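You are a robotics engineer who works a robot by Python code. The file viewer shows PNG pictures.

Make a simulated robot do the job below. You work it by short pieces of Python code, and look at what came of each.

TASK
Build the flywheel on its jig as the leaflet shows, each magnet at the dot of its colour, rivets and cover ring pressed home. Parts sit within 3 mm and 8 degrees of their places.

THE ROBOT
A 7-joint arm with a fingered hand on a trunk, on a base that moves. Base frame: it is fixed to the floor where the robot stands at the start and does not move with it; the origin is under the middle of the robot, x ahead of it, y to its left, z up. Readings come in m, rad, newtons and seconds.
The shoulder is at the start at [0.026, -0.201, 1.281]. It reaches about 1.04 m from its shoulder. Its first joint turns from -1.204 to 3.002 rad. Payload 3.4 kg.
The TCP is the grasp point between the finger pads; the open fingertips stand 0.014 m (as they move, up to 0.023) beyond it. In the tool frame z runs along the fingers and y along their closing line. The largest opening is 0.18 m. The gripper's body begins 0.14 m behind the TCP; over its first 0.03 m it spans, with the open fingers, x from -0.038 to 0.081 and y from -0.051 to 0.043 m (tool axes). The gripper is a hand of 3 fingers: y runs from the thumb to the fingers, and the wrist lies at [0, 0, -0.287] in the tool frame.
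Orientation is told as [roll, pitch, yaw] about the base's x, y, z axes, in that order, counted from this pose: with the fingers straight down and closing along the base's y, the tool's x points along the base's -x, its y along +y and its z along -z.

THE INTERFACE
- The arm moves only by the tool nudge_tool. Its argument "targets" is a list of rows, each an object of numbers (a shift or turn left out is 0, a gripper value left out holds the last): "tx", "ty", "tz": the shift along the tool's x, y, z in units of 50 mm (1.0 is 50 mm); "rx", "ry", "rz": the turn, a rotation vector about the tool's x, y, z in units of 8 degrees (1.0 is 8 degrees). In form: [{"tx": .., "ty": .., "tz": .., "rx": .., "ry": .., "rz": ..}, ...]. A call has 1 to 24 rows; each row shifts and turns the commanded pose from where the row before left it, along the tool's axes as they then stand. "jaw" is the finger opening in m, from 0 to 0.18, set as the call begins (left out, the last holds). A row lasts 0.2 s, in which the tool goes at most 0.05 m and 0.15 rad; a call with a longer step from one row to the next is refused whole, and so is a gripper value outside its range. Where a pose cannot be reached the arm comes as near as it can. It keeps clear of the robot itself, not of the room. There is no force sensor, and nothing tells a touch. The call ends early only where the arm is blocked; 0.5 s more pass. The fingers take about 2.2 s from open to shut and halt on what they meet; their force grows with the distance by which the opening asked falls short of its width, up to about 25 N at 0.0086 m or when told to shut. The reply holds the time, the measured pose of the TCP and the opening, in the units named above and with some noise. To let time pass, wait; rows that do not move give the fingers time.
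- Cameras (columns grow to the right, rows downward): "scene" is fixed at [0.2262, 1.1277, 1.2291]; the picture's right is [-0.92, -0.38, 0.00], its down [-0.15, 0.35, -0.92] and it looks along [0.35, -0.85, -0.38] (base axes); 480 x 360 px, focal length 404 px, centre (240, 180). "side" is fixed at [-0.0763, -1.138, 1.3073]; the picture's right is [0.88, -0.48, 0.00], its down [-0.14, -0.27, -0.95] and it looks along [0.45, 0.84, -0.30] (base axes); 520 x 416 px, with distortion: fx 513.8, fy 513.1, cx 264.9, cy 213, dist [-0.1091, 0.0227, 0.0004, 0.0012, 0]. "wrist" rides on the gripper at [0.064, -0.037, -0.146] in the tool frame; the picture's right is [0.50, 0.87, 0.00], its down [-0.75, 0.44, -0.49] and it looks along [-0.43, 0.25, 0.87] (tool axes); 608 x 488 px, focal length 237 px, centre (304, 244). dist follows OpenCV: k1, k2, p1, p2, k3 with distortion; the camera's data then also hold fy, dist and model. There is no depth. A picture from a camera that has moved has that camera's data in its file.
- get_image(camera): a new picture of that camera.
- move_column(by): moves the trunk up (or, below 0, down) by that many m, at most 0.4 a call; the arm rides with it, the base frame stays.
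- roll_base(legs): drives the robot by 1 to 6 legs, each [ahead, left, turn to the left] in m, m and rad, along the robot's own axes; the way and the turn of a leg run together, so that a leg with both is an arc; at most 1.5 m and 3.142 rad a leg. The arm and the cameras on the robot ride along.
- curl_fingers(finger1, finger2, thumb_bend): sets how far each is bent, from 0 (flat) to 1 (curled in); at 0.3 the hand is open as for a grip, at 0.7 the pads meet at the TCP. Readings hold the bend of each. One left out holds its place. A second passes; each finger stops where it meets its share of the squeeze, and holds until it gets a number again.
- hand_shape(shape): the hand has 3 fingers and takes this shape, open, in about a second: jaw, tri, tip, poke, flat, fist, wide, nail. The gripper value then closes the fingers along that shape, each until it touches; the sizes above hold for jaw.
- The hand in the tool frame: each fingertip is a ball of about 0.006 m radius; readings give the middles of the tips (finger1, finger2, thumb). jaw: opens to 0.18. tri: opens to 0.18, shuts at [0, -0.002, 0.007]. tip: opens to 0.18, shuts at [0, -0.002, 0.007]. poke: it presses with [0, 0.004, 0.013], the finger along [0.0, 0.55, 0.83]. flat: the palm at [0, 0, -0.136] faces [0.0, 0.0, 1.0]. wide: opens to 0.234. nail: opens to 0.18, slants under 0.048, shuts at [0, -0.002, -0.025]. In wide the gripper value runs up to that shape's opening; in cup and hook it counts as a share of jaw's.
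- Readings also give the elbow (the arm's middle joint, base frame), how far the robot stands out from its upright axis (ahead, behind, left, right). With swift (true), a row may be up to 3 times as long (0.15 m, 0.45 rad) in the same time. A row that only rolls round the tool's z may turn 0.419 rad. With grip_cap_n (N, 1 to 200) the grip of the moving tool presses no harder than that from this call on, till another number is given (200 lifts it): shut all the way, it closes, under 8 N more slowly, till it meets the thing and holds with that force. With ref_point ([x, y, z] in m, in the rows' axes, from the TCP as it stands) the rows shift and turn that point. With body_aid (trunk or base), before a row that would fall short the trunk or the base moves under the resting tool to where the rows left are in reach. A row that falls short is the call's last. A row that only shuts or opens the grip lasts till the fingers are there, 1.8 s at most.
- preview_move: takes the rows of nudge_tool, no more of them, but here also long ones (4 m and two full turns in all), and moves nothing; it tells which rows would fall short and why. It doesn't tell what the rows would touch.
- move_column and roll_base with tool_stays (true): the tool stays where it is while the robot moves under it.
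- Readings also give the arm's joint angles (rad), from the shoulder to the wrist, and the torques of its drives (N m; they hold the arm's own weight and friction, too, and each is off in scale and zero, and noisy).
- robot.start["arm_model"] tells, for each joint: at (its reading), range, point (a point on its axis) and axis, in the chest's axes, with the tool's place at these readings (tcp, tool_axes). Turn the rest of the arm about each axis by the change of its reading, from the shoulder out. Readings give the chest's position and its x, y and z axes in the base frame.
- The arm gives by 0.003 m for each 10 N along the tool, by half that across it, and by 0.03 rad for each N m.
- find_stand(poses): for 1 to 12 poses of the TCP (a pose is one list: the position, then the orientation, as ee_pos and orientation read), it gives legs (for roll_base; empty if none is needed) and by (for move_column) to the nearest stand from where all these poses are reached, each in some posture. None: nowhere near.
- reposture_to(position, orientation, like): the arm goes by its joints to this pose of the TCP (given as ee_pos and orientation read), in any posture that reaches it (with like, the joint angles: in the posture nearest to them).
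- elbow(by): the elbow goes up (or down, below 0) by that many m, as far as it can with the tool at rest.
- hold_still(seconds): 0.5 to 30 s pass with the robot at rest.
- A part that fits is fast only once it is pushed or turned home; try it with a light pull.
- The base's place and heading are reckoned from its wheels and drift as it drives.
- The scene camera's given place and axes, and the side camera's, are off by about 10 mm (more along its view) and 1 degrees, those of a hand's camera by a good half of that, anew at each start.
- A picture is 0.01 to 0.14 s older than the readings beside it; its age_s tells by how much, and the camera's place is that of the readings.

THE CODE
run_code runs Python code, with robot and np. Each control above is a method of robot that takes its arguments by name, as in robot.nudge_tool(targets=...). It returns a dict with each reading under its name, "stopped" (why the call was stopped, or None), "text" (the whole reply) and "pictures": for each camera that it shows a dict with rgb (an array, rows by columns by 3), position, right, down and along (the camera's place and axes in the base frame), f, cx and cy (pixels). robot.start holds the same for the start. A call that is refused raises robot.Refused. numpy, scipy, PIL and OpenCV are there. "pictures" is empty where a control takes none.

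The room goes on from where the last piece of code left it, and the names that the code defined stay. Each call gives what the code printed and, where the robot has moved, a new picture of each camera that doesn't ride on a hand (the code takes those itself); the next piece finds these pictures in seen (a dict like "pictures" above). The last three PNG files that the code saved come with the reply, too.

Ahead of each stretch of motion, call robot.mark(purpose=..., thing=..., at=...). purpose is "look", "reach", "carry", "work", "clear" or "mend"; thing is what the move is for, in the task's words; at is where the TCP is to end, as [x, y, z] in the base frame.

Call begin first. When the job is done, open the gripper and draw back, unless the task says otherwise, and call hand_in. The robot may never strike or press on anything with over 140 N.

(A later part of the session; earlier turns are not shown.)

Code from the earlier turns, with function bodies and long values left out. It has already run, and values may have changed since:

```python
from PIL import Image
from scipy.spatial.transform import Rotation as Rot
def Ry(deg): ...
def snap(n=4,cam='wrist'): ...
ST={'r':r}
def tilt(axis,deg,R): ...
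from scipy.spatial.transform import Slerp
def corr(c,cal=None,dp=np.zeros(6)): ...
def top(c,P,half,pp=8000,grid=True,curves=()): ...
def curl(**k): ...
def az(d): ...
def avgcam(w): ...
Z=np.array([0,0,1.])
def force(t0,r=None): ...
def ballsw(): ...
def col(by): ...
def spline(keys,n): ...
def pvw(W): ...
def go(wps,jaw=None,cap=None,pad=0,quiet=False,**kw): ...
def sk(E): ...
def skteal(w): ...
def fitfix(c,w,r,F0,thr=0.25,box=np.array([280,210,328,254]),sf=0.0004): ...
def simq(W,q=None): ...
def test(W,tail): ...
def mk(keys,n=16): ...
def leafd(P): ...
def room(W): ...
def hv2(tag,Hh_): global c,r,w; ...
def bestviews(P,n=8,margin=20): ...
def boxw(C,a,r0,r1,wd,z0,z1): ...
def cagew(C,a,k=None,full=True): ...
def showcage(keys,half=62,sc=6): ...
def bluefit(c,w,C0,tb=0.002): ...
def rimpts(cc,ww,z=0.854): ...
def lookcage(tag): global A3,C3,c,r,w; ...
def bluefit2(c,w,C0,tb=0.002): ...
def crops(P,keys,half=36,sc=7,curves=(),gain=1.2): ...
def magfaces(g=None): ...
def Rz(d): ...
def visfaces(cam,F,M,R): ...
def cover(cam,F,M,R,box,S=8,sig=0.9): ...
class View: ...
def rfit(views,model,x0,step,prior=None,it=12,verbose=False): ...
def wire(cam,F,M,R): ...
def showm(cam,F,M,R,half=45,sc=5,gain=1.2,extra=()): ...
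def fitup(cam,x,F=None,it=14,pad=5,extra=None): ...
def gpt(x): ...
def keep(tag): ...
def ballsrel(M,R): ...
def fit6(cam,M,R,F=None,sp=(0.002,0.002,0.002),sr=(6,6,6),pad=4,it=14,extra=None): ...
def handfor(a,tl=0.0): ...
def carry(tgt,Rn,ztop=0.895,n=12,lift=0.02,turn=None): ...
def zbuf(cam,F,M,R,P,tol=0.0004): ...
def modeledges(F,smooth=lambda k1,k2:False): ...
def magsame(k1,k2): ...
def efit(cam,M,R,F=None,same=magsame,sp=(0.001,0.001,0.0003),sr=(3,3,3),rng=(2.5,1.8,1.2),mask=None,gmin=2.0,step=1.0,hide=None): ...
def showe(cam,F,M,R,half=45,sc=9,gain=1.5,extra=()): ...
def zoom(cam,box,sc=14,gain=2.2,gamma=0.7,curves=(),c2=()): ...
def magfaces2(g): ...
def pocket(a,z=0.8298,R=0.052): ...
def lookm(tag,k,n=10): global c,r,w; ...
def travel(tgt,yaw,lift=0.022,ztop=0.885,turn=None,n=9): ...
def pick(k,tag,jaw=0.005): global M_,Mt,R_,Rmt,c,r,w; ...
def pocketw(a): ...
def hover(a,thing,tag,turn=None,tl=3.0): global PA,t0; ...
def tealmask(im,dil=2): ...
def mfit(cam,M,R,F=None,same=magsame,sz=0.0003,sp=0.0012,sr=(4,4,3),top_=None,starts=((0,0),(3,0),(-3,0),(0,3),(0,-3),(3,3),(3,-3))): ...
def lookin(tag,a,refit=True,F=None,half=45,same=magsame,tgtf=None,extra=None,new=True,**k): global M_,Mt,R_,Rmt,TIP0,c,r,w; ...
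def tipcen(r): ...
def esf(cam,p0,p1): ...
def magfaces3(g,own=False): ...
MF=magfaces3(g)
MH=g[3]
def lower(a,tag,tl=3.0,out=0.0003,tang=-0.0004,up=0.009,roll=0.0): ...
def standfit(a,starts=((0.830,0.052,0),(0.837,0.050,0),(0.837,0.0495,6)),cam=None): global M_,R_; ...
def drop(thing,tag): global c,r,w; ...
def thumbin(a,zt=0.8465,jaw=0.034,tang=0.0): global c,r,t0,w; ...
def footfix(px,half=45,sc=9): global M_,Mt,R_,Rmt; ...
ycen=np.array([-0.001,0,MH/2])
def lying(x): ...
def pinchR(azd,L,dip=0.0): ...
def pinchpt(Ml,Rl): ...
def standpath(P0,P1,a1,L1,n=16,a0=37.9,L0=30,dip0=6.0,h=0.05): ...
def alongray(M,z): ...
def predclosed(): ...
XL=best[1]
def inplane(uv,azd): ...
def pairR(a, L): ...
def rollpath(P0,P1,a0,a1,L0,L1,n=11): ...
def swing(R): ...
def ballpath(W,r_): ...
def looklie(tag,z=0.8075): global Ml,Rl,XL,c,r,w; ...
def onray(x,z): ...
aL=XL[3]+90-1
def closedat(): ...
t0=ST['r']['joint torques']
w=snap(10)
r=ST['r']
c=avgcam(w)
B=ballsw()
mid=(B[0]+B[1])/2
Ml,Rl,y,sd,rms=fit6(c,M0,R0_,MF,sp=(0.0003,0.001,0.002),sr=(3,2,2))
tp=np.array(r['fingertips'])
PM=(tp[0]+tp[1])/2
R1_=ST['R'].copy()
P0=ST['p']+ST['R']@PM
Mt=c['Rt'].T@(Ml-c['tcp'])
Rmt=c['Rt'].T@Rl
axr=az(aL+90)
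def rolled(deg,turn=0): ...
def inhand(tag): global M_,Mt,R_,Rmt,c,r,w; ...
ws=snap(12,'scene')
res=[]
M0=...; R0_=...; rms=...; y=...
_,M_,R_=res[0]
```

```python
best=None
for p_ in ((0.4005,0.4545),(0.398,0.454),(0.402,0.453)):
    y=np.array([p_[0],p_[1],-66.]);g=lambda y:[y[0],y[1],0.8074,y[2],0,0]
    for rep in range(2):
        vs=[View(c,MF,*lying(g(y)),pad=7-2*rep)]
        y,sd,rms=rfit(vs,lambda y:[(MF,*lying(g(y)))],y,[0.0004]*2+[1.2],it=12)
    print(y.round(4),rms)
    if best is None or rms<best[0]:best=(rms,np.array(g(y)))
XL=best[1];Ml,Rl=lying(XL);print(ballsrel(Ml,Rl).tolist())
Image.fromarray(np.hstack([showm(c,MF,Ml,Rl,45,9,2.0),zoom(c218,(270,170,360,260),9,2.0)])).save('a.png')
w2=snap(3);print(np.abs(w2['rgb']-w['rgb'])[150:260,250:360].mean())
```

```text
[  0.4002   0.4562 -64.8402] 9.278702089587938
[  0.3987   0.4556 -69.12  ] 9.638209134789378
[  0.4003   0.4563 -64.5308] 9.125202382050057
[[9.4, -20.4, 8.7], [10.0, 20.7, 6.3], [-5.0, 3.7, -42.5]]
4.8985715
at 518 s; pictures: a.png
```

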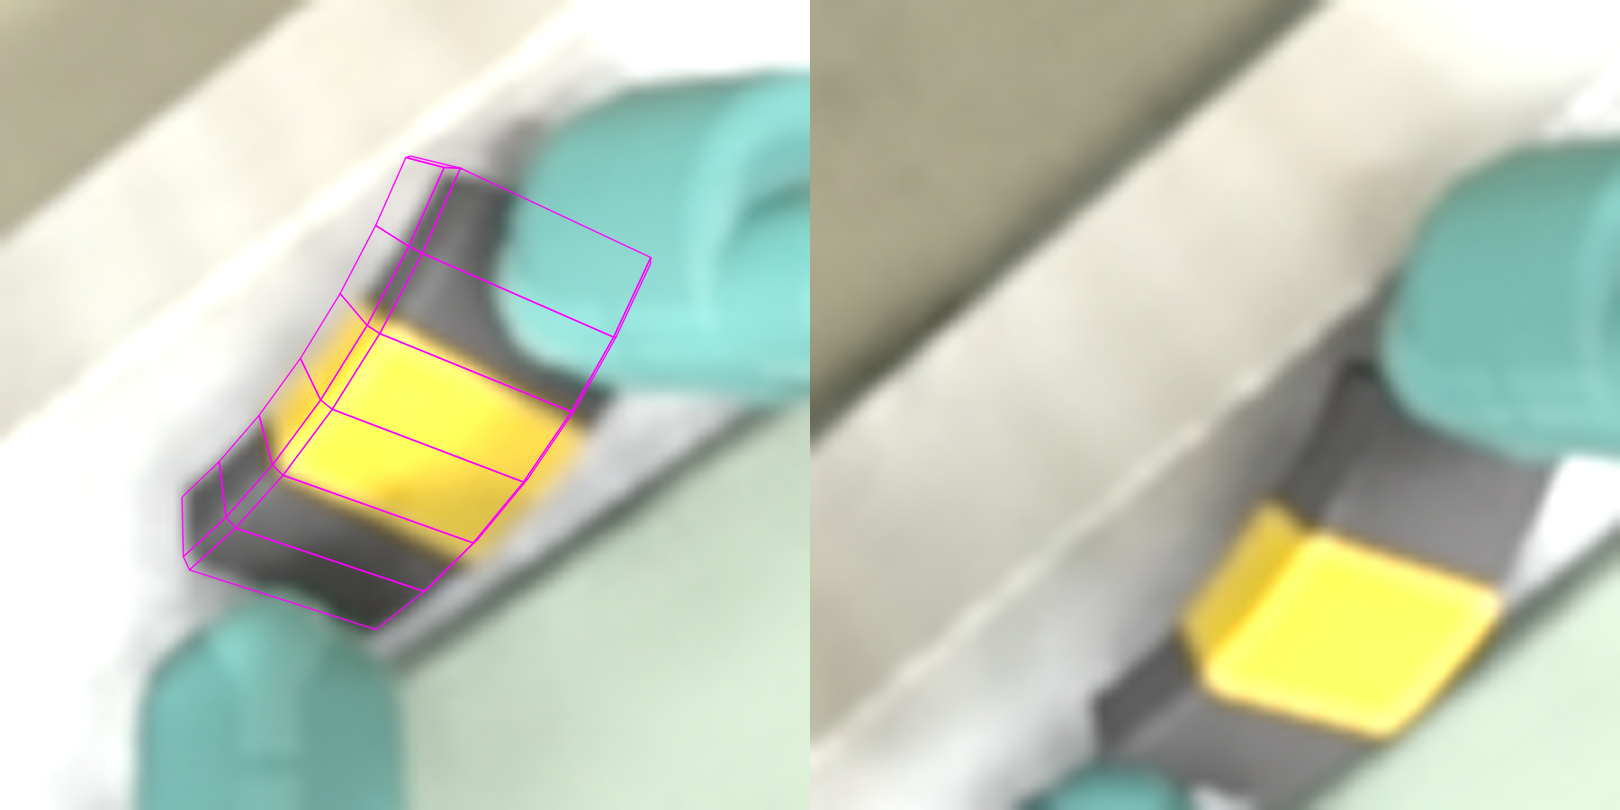

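```python
w=snap(12);c=avgcam(w);keep(220)
best=None
for p_ in ((0.4005,0.4545),(0.402,0.453)):
    y=np.array([p_[0],p_[1],-66.]);g=lambda y:[y[0],y[1],0.8074,y[2],0,0]
    for rep in range(2):
        vs=[View(c,MF,*lying(g(y)),pad=7-2*rep)]
        y,sd,rms=rfit(vs,lambda y:[(MF,*lying(g(y)))],y,[0.0004]*2+[1.2],it=12)
    print(y.round(4),rms)
    if best is None or rms<best[0]:best=(rms,np.array(g(y)))
XL=best[1];Ml,Rl=lying(XL);print(ballsrel(Ml,Rl).tolist())
b=(255,170,345,260);Image.fromarray(np.hstack([zoom(c219,b,9,1.6),zoom(c,b,9,1.6)])).save('a.png');Image.fromarray(zoom(c,b,9,1.6,curves=wire(c,MF,Ml,Rl))).save('b.png')
```

```text
[  0.4001   0.4563 -64.2895] 9.308797582340341
[  0.4001   0.4563 -63.8939] 9.214626326537257
[[9.4, -20.3, 9.0], [10.0, 20.8, 6.2], [-5.0, 3.2, -42.5]]
at 518 s; pictures: a.png, b.png
```

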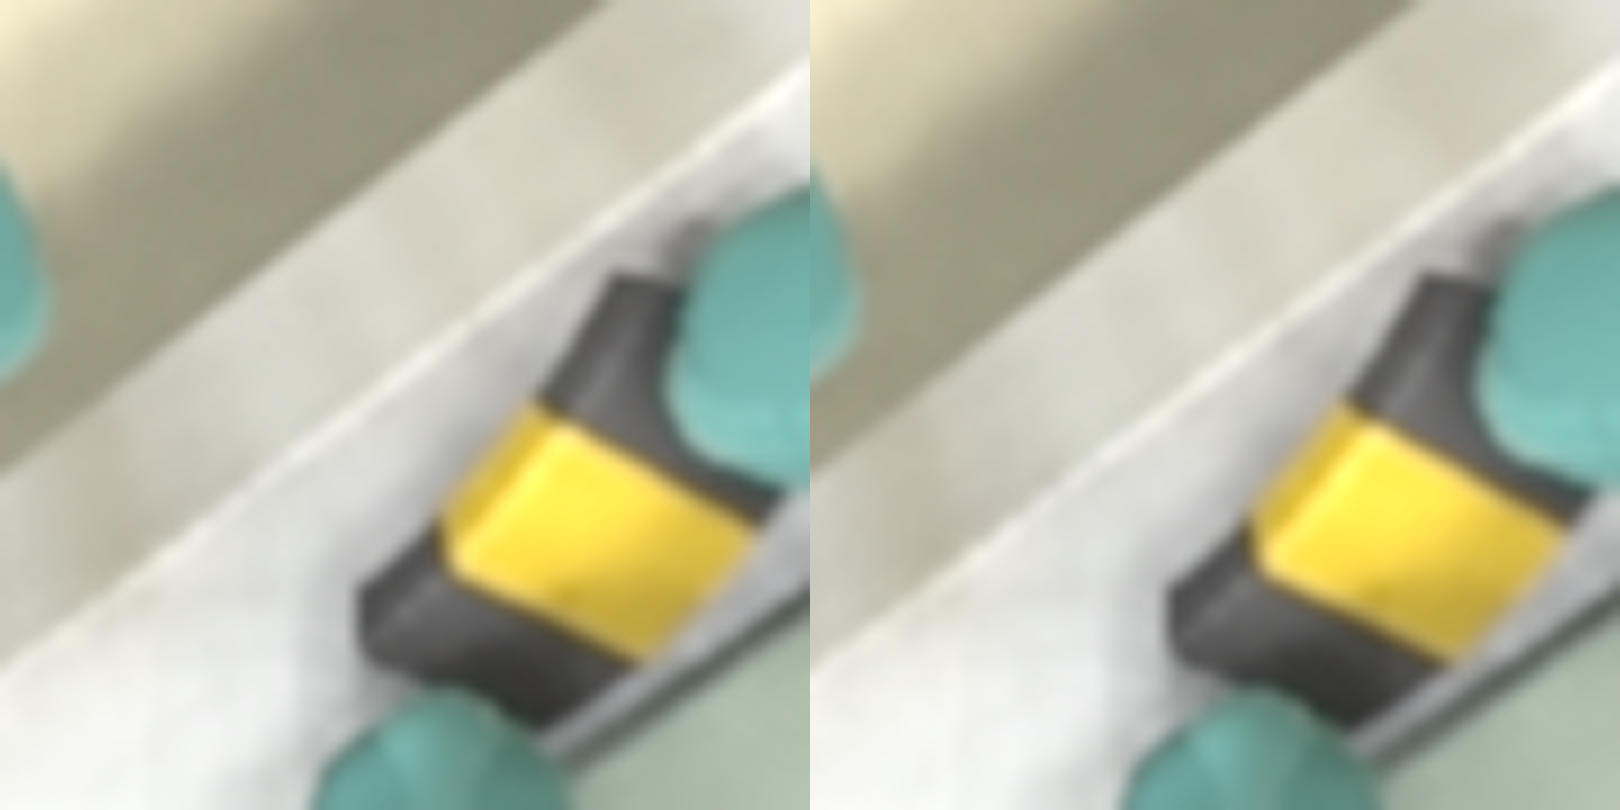

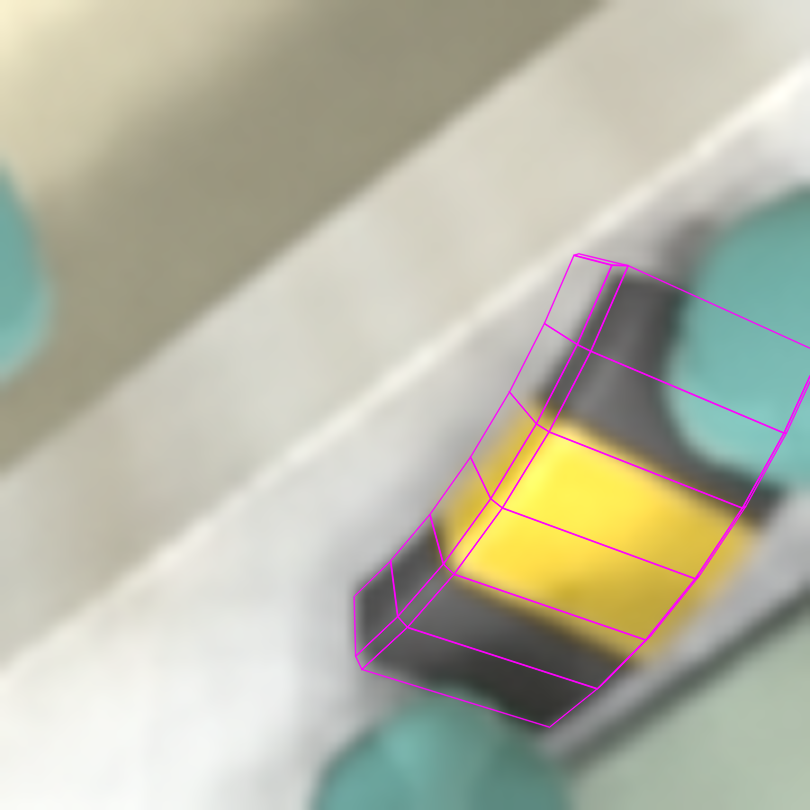

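```python
P=np.array([0.643,0.41,0.821]);bv=bestviews(P,60,60);print([(b[0],b[1]) for b in bv])
ks=[b[1] for b in bv if b[1][1:].isdigit() and int(b[1][1:])>150][:3]
RK=[np.array([[0.63,0.325,0.821],[0.657,0.325,0.821],[0.657,0.505,0.821],[0.63,0.505,0.821],[0.63,0.325,0.821]])]
Image.fromarray(np.hstack([top(corr(globals()[k]),P,0.1,3000,curves=RK) for k in ks])).save('a.png');print(ks)
print('thumb',inplane((257,230),270),inplane((210,212),270))
M2,R2,y,sd,rms,n=efit(c,*lying([0.401,0.456,0.8074,-69,0,0]),sp=(0.0002,0.003,0.003),sr=(5,0.5,0.5),rng=(4,3,2,1.5,1.0));print(M2+R2@ycen,np.degrees(np.arctan2(R2[1,1],R2[0,1])),rms,n)
Image.fromarray(showe(c,MF,M2,R2,45)).save('b.png')
```

```text
[(0.132, 'w179'), (0.132, 'w180'), (0.151, 'w178'), (0.151, 'w189'), (0.151, 'w190'), (0.167, 'w188'), (0.185, 'w39'), (0.185, 'w40'), (0.186, 'w38'), (0.199, 'w43'), (0.207, 'w36'), (0.208, 'w42'), (0.213, 'w199'), (0.213, 'w200'), (0.219, 'w41'), (0.222, 'w211'), (0.225, 'w21'), (0.225, 'w22'), (0.226, 'w37'), (0.233, 'w198'), (0.246, 'w20'), (0.272, 'w23'), (0.287, 'w206'), (0.287, 'w207'), (0.307, 'w205'), (0.318, 'w209'), (0.318, 'w210'), (0.333, 'w208'), (0.336, 'w2'), (0.336, 'w219'), (0.336, 'w220'), (0.345, 'w18'), (0.354, 'w26'), (0.355, 'w216'), (0.357, 'w25'), (0.357, 'w27'), (0.359, 'w217'), (0.36, 'w218'), (0.362, 'w17'), (0.366, 'w24'), (0.368, 'w215'), (0.37, 'w30'), (0.37, 'w31'), (0.372, 'w29'), (0.375, 'w19'), (0.375, 'w66'), (0.376, 'w16'), (0.376, 'w67'), (0.377, 'w28'), (0.384, 'w68'), (0.395, 'w77'), (0.396, 'w78'), (0.399, 'w79'), (0.399, 'w80'), (0.418, 'w3'), (0.429, 'w92'), (0.429, 'w93'), (0.457, 'w138'), (0.457, 'w139'), (0.457, 'w140')]
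['w179', 'w180', 'w178']
thumb (np.float64(0.0303), np.float64(-0.0236)) (np.float64(0.0562), np.float64(-0.0286))
[0.4018 0.4564 0.8075] -69.92203987425691 0.36722099911105766 33
at 518 s; pictures: a.png, b.png
```

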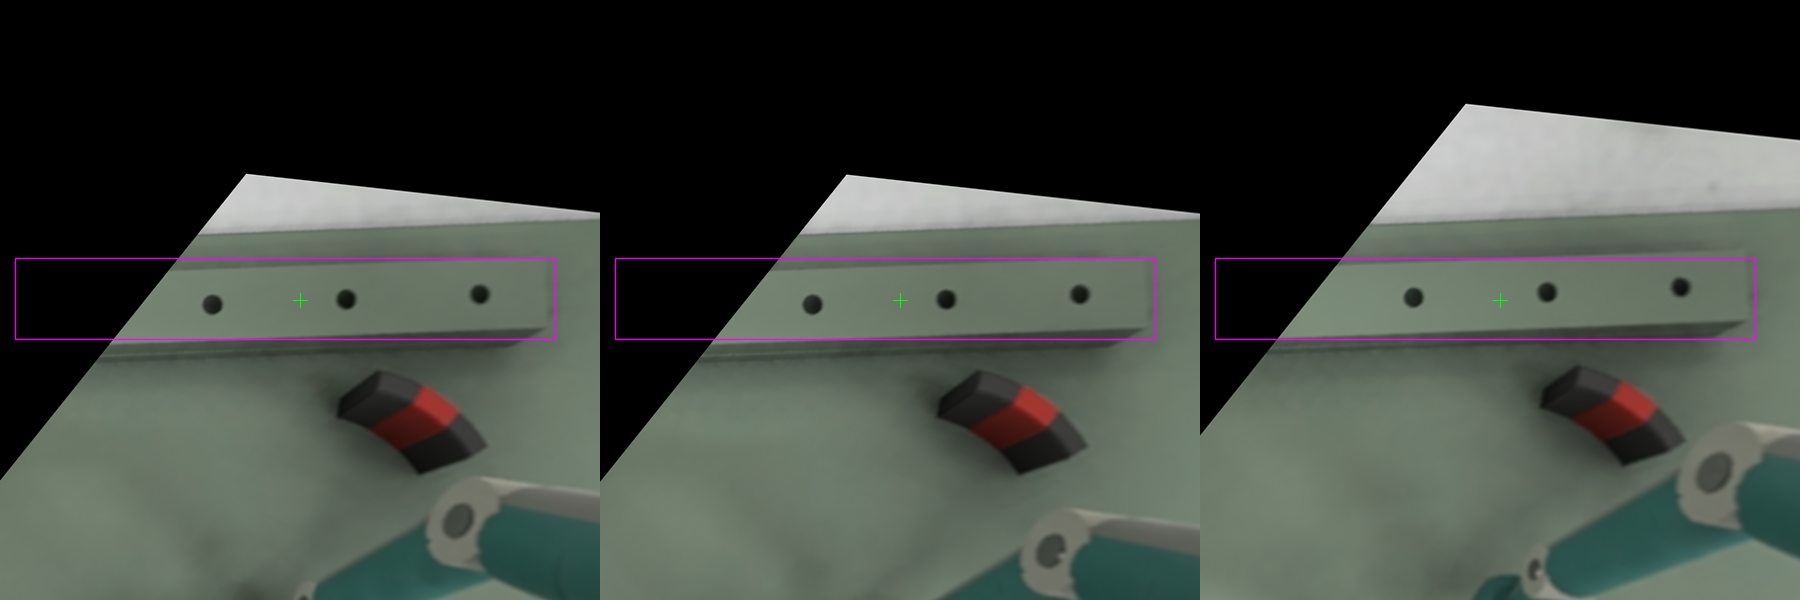

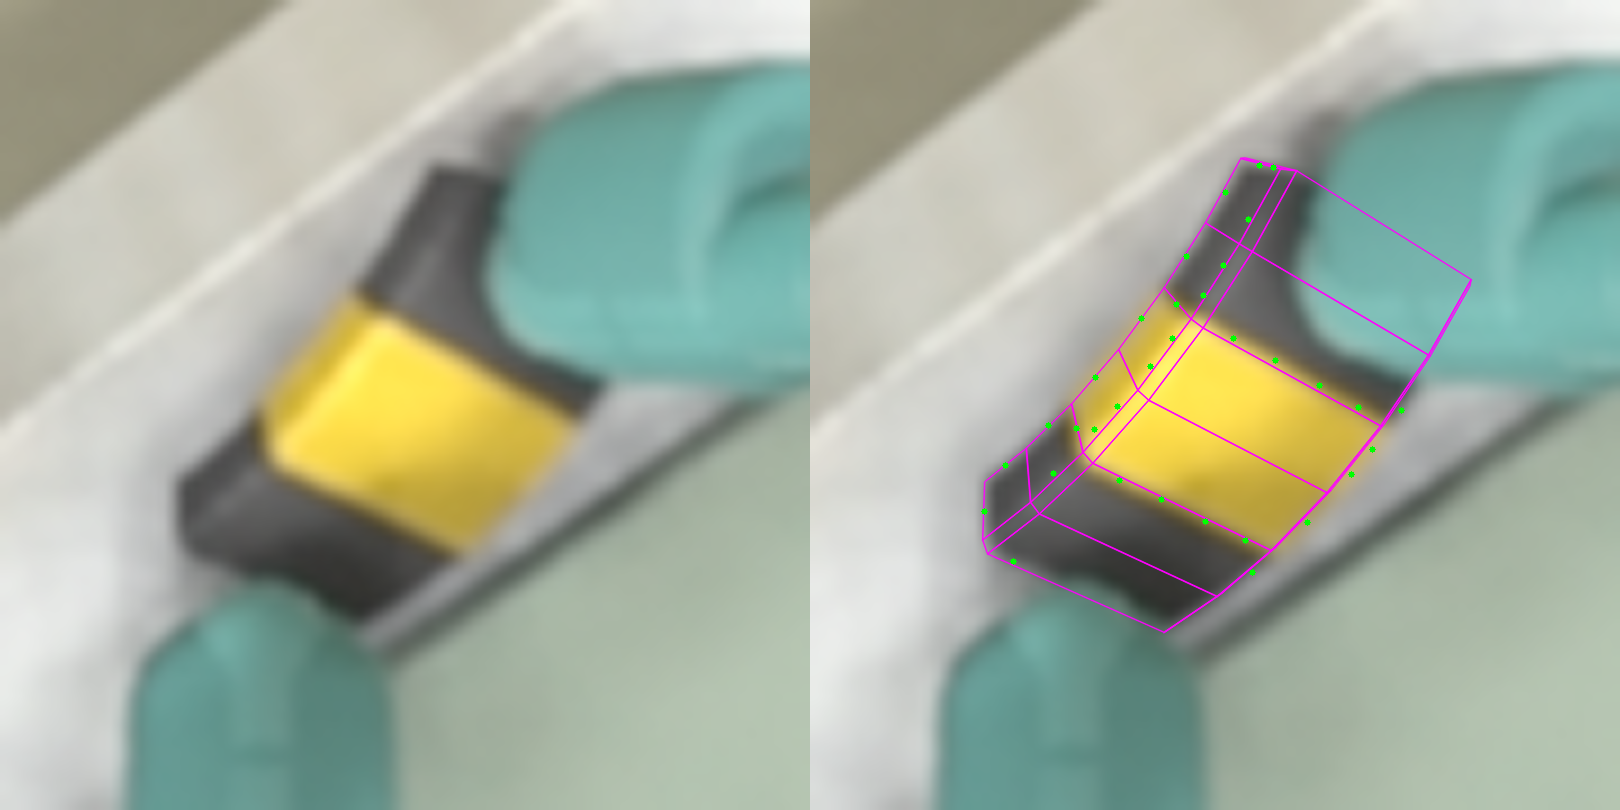

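```python
XL=np.array([0.4018,0.4564,0.8074,-70,0,0]);aL=20.0
def flatgrip(Pc,aL,gap=0.0018): return np.r_[Pc[:2]+az(aL)[:2]*(0.011+0.006+gap-0.005)+az(aL+90)[:2]*0.001,0.8085+0.0077]
tgt=flatgrip(XL,aL);Rn=Ry(aL+270)
robot.mark(purpose='mend',thing='yellow magnet',at=list(tgt))
sl=Slerp([0,1],Rot.from_matrix([ST['R'],Rn]));pA=ST['p'].copy();pH=tgt+Z*0.014
W=[(pA+(pH-pA)*[u,u,v],sl(k).as_matrix()) for u,v,k in ((0.1,0.6,0.33),(0.55,0.95,0.67),(1,1,1))]
for p,R_ in W: print([((p+R_@np.array(t)-Ml)@Rl*1000).round(0).tolist() for t in r['fingertips']])
go(W)
curl(finger1=0.683,finger2=0.683,thumb_bend=0.57)
def looklie(tag,z=0.8074):
    global w,c,r,XL,Ml,Rl
    w=snap(10);r=ST['r'];c=avgcam(w);keep(tag)
    Ml,Rl,y,sd,rms,n=efit(c,*lying([XL[0],XL[1],z,XL[3],0,0]),sp=(0.0002,0.003,0.003),sr=(5,0.5,0.5),rng=(4,3,2,1.5,1.0))
    XL=np.r_[Ml+Rl@ycen,np.degrees(np.arctan2(Rl[1,1],Rl[0,1])),0,0];print(XL.round(4),round(rms,2),n,'balls',ballsrel(Ml,Rl).tolist(),ballsw()[:,2].round(4))
    Image.fromarray(showe(c,MF,Ml,Rl,50)).save('a.png')
looklie(221)
```

```text
[[13.0, -20.0, 12.0], [14.0, 21.0, 8.0], [4.0, 2.0, -41.0]]
[[15.0, -20.0, 28.0], [15.0, 21.0, 22.0], [11.0, -1.0, -27.0]]
[[14.0, -21.0, 43.0], [14.0, 20.0, 36.0], [15.0, -3.0, -13.0]]
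t 519.8 pos [0.4147 0.4639 0.8307] err mm [0.3 1.8 0.5] rot err deg [ 0.09 -0.09 -0.07] w 0.0445 q [ 1.76  0.42 -2.21  1.94 -1.63  0.99 -1.31] stopped None
t 521.1 pos [0.4144 0.4623 0.829 ] err mm [-0.   0.2 -1.2] rot err deg [ 0.09 -0.09 -0.07] w 0.0301 q [ 1.76  0.42 -2.21  1.94 -1.63  0.99 -1.31] stopped None
tips [[0.0107, 0.006, 0.0065], [-0.0095, 0.0044, 0.0083], [0.0003, -0.0378, 0.0067]] [0.68, 0.68, 0.56]
[  0.4018   0.4571   0.8074 -70.2808   0.       0.    ] 0.32 42 balls [[13.7, -11.6, 31.5], [12.1, 8.6, 30.0], [13.9, -1.1, -12.2]] [0.8224 0.8206 0.822 ]
at 521 s; pictures: scene, side, a.png
```

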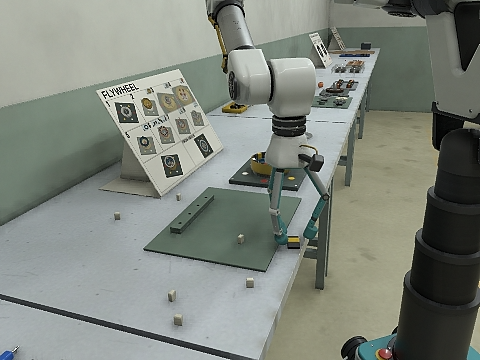

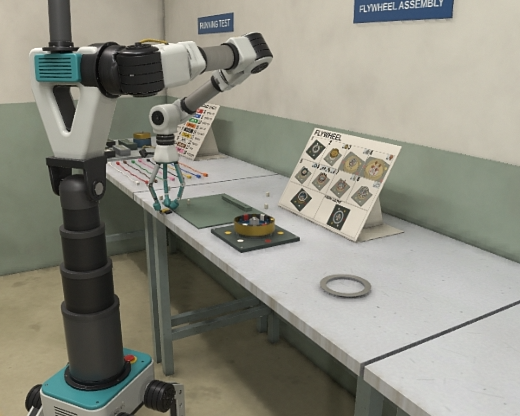

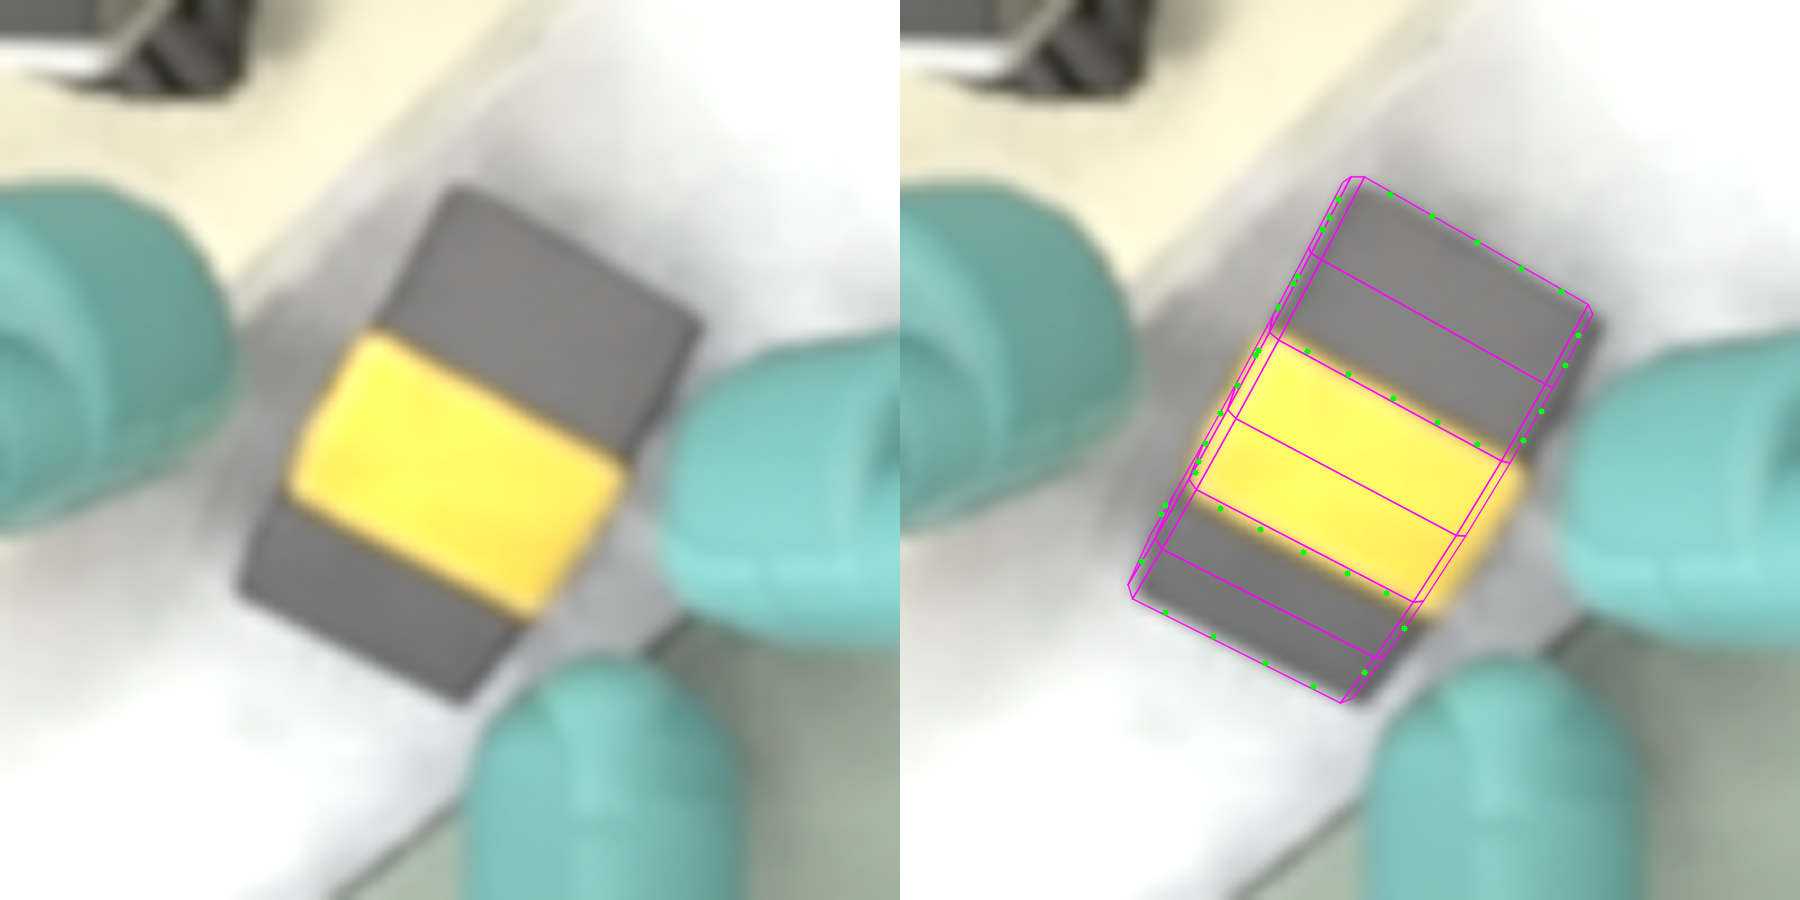

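```python
d_=az(20)*0.0008-Z*(ballsw()[1,2]-0.8081)
go([(ST['p']+d_*[1,1,0.6],None),(ST['p']+d_,None)]);t0=ST['r']['joint torques']
looklie(222);print(force(t0).round(1))
if ballsw()[:,2].max()<0.8108:
    curl(thumb_bend=0.67);looklie(223);print(force(t0).round(1))
```

```text
t 522.2 pos [0.414  0.4619 0.8166] err mm [-1.2 -0.4 -1.1] rot err deg [ 0.09 -0.09 -0.07] w 0.0299 q [ 1.72  0.4  -2.22  1.9  -1.67  0.97 -1.31] stopped None
[  0.4004   0.4571   0.8074 -70.0021   0.       0.    ] 0.36 41 balls [[1.1, -11.5, 32.3], [0.6, 8.7, 29.9], [1.4, -1.2, -11.5]] [0.8098 0.8092 0.8095]
[-0. -0. -0.]
t 523.6 pos [0.4124 0.4618 0.818 ] err mm [-2.8 -0.5  0.3] rot err deg [ 0.07 -0.03 -0.07] w 0.0196 q [ 1.71  0.4  -2.22  1.91 -1.66  0.97 -1.3 ] stopped None
tips [[0.0107, 0.006, 0.0065], [-0.0094, 0.0063, 0.0078], [-0.0005, -0.0263, 0.0084]] [0.68, 0.68, 0.62]
[  0.403    0.457    0.8074 -70.4106   0.       0.    ] 0.36 33 balls [[2.8, -12.6, 28.6], [1.5, 7.5, 29.0], [1.1, -1.2, -3.7]] [0.8113 0.81   0.8094]
[-2.1 -0.4  2.7]
at 524 s; pictures: scene, side, a.png
```

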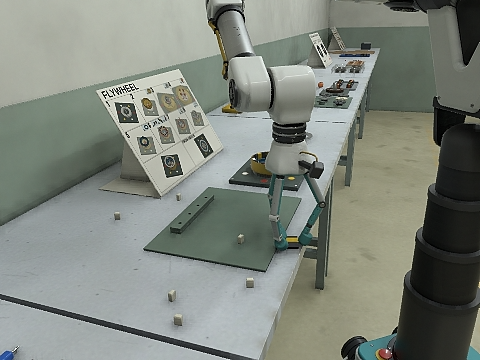

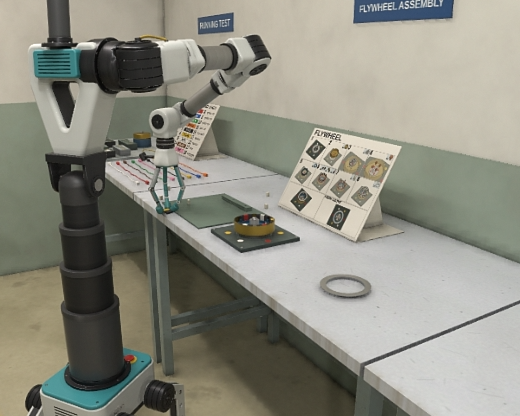

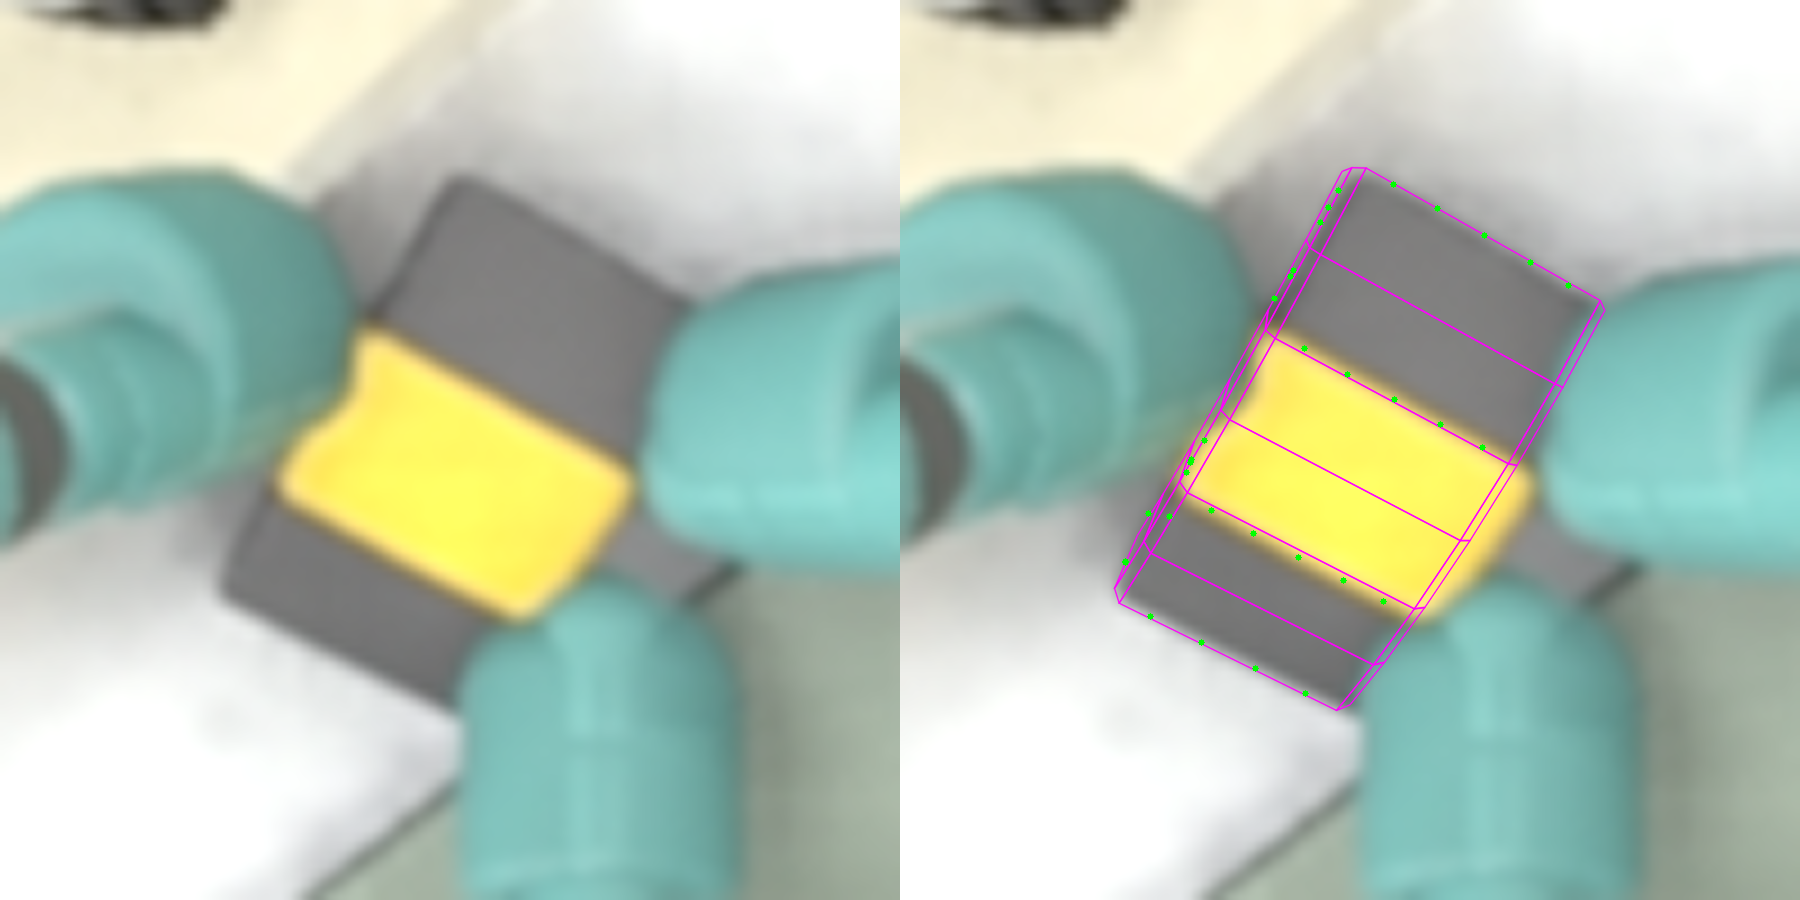

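```python
curl(thumb_bend=0.595)
go([(ST['p']-Z*0.0028+az(-70)*0.0012-az(20)*0.0005,None)]);t0=ST['r']['joint torques']
looklie(224)
curl(thumb_bend=0.67);looklie(225);print(force(t0).round(1))
```

```text
t 524.8 pos [0.4152 0.4621 0.8172] err mm [ 0.  -0.2 -0.5] rot err deg [ 0.09 -0.09 -0.07] w 0.0265 q [ 1.71  0.4  -2.22  1.9  -1.67  0.97 -1.3 ] stopped None
tips [[0.009, 0.0054, 0.008], [-0.0091, 0.0051, 0.0063], [-0.0004, -0.0343, 0.009]] [0.68, 0.69, 0.59]
t 525.5 pos [0.4152 0.4616 0.8157] err mm [0.1 0.6 0.8] rot err deg [ 0.13 -0.2  -0.07] w 0.0257 q [ 1.71  0.41 -2.22  1.91 -1.67  0.97 -1.3 ] stopped None
[  0.4002   0.455    0.8075 -68.9066   0.       0.    ] 0.31 45 balls [[-0.9, -9.5, 33.7], [0.7, 6.5, 33.2], [-1.6, -0.9, -6.2]] [0.8079 0.8094 0.8067]
t 526.6 pos [0.4133 0.4613 0.817 ] err mm [-1.8  0.3  2.1] rot err deg [-0.01 -0.13 -0.07] w 0.02 q [ 1.71  0.41 -2.22  1.91 -1.67  0.97 -1.3 ] stopped None
tips [[0.0104, 0.0054, 0.0072], [-0.007, 0.0061, 0.0064], [0.0001, -0.0265, 0.0088]] [0.68, 0.69, 0.62]
[  0.3977   0.4538   0.8074 -69.1494   0.       0.    ] 0.36 20 balls [[0.7, -11.2, 35.1], [1.5, 6.2, 35.5], [-0.9, -1.5, 3.0]] [0.8091 0.81   0.8075]
[-0.5 -0.8 -0. ]
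at 527 s; pictures: scene, side, a.png
```

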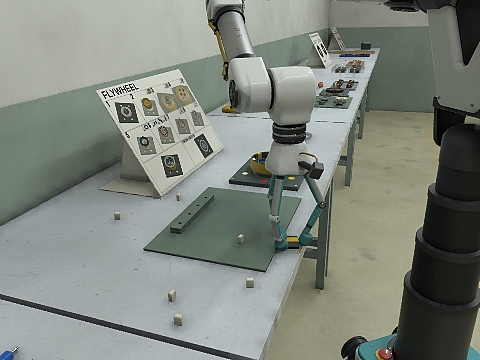

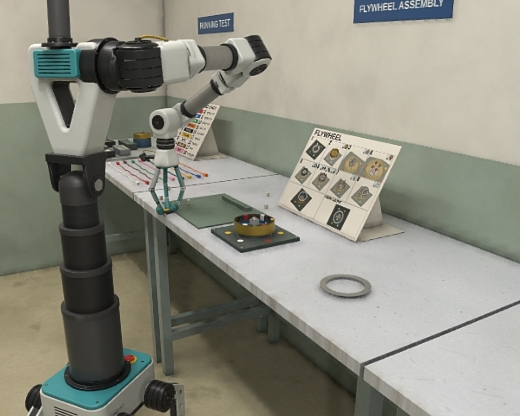

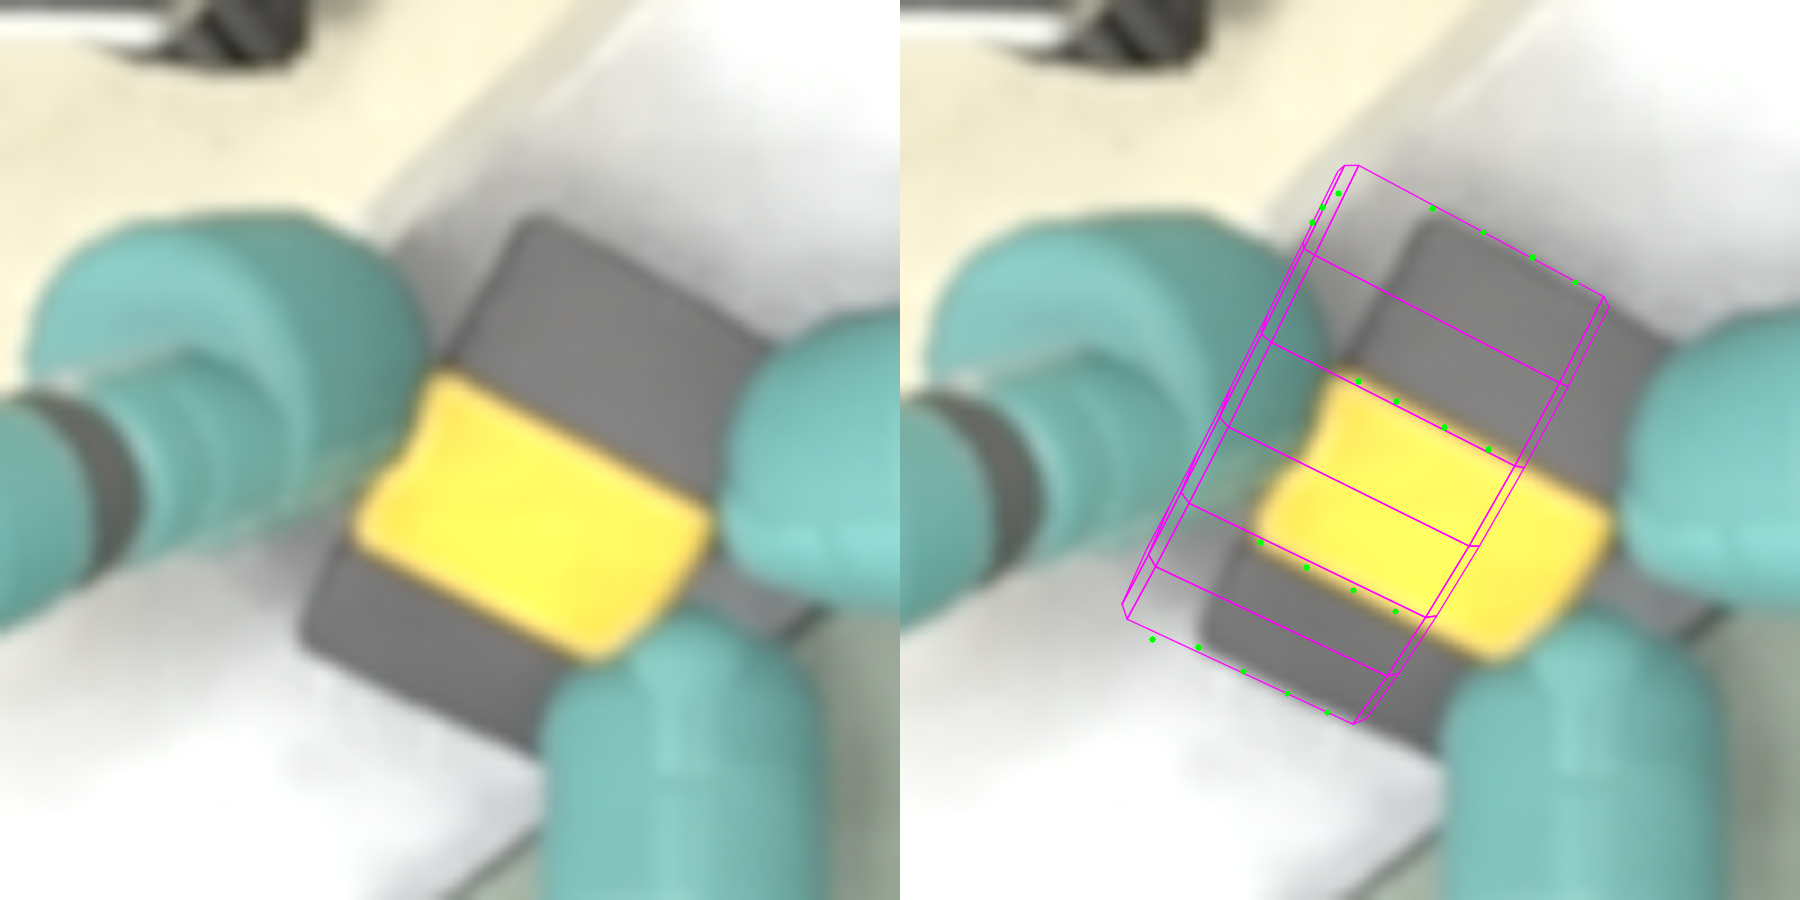

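```python
robot.mark(purpose='carry',thing='yellow magnet',at=[0.645,0.39,0.837])
pA=ST['p'].copy()
go([(pA+Z*0.004,None),(pA+Z*0.010+az(0)*0.002,None),(pA+Z*0.013+az(-15)*0.016,None)])
w=snap(10);r=ST['r'];c=avgcam(w);keep(226);print(r['fingertips'])
b=(250,165,350,265);Image.fromarray(np.hstack([zoom(c225,b,8,1.3),zoom(c,b,8,1.3)])).save('a.png')
```

```text
t 527.8 pos [0.4287 0.4578 0.8291] err mm [-1.9  0.9  1.2] rot err deg [ 0.03  0.07 -0.02] w 0.0181 q [ 1.74  0.45 -2.22  1.92 -1.64  0.98 -1.35] stopped None
[[0.0067, 0.005, 0.0065], [-0.0098, 0.0089, 0.0079], [0.0001, -0.0265, 0.0088]]
at 528 s; pictures: scene, side, a.png
```

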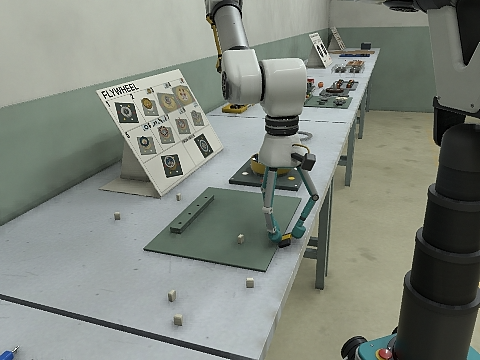

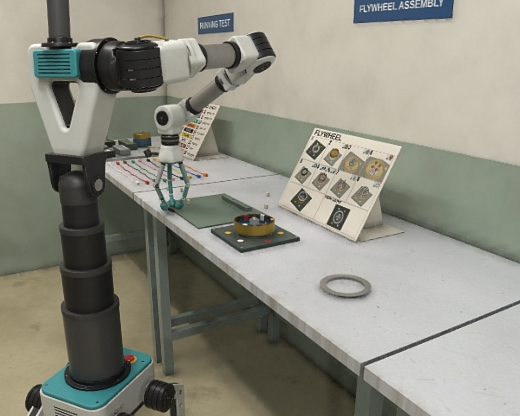

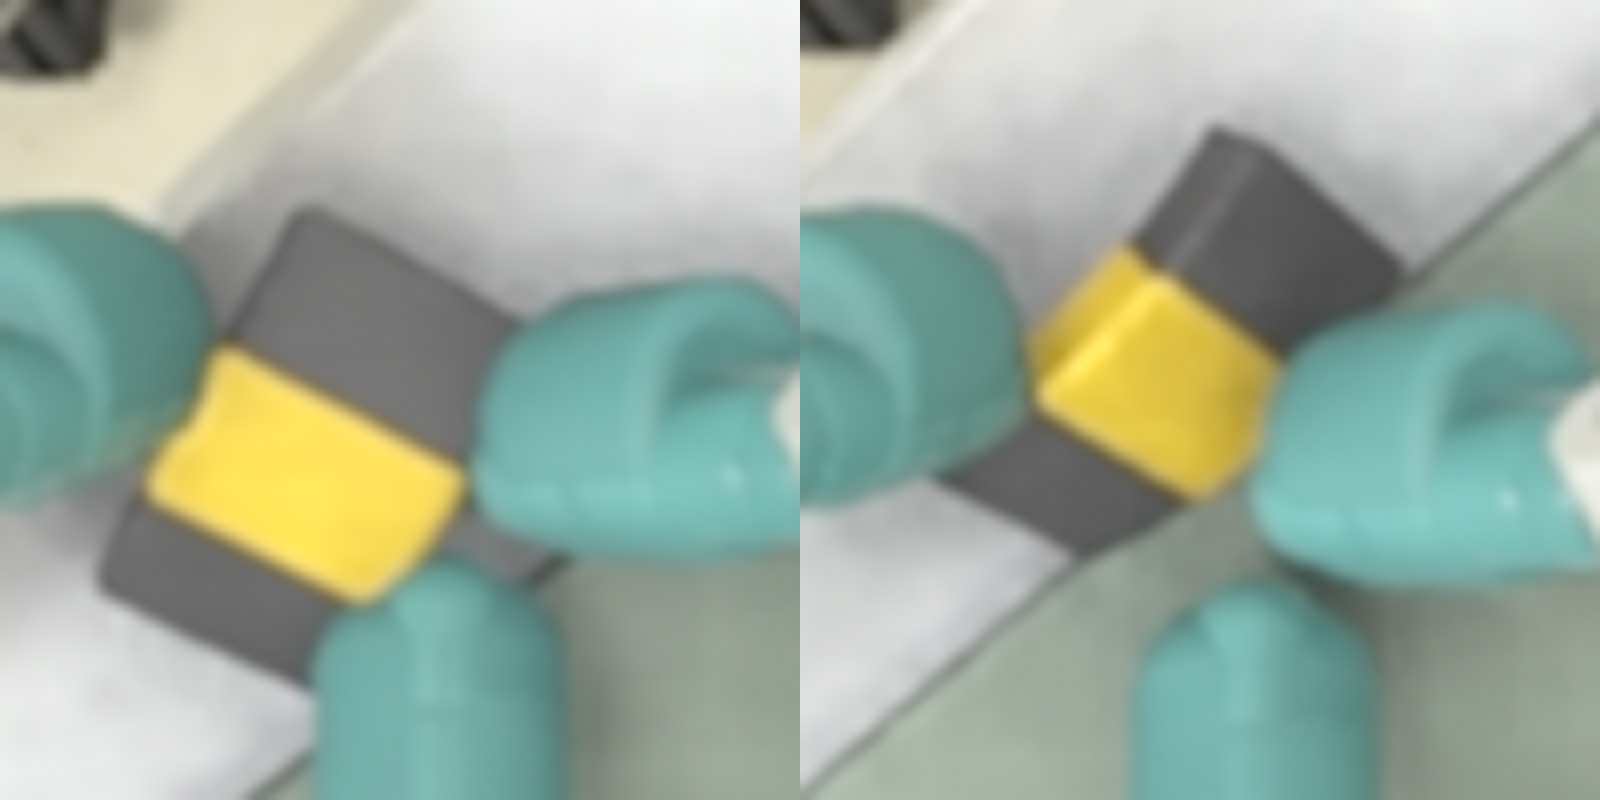

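```python
ws=snap(12,'scene');res=[]
for th in (15,30,45):
  for px in (0.421,0.425):
    a_=10;Rr=Rz(a_)@Rot.from_rotvec([0,np.radians(th),0]).as_matrix()@Rz(-a_);_,R0_=lying([0,0,0,a_-90,0,0]);R0_=Rr@R0_
    M0=np.array([px,0.455,0.8005])-R0_@np.array([-0.0076,0,MH])
    M_,R_,y,sd,rms=fit6(c,M0,R0_,MF,sp=(0.002,0.003,0.003),sr=(6,12,4),pad=6);res.append((rms,M_,R_));print(th,px,round(rms,1),M_.round(4),R_[:,2].round(2),R_[:,1].round(2),ballsrel(M_,R_).tolist())
res.sort(key=lambda t:t[0]);_,M_,R_=res[0]
for sy in (-1,1):
  for zz in (0,MH): print(sy,zz,(M_+R_@np.array([-0.0076,sy*0.0181,zz])).round(4))
print(ballsw(),force(t0).round(1))
Image.fromarray(np.hstack([showm(c,MF,M_,R_,55,7),np.asarray(Image.fromarray(ws['rgb'][210:265,260:315].astype(np.uint8)).resize((770,770),Image.BICUBIC))])).save('a.png')
```

```text
15 0.421 7.0 [0.4034 0.4554 0.8235] [ 0.95  0.1  -0.29] [ 0.06 -0.99 -0.14] [[5.4, -8.8, 27.9], [8.5, 6.0, 35.6], [-2.9, 6.5, 0.7]]
15 0.425 7.1 [0.4042 0.4546 0.8207] [ 0.95  0.1  -0.28] [ 0.07 -0.99 -0.11] [[7.8, -9.8, 26.4], [10.3, 5.1, 34.3], [-0.8, 5.2, -0.8]]
30 0.421 7.0 [0.4033 0.4558 0.8243] [ 0.95  0.1  -0.28] [ 0.06 -0.99 -0.15] [[4.5, -8.3, 28.2], [7.7, 6.5, 36.0], [-3.5, 7.0, 1.0]]
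30 0.425 7.0 [0.4041 0.4549 0.822 ] [ 0.96  0.11 -0.27] [ 0.08 -0.99 -0.13] [[6.4, -9.1, 27.0], [9.1, 5.9, 34.7], [-1.8, 5.8, -0.4]]
45 0.421 7.8 [0.4058 0.4549 0.8218] [ 0.92  0.09 -0.37] [ 0.04 -0.99 -0.14] [[8.4, -10.3, 24.2], [12.2, 4.3, 32.1], [-2.2, 5.7, -1.7]]
45 0.425 12.0 [0.4168 0.4492 0.8116] [ 0.65  0.07 -0.76] [ 0.22 -0.97  0.1 ] [[21.0, -12.3, 2.6], [23.5, 3.4, 8.8], [-4.3, -2.3, -14.6]]
-1 0 [0.4005 0.4736 0.8171]
-1 0.022048857204069156 [0.4215 0.4761 0.8111]
1 0 [0.4033 0.4378 0.8124]
1 0.022048857204069156 [0.4244 0.4403 0.8064]
[[0.431  0.4663 0.8219]
 [0.4402 0.4521 0.8205]
 [0.4036 0.4494 0.8196]] [-3.   1.8 -3. ]
at 528 s; pictures: a.png
```

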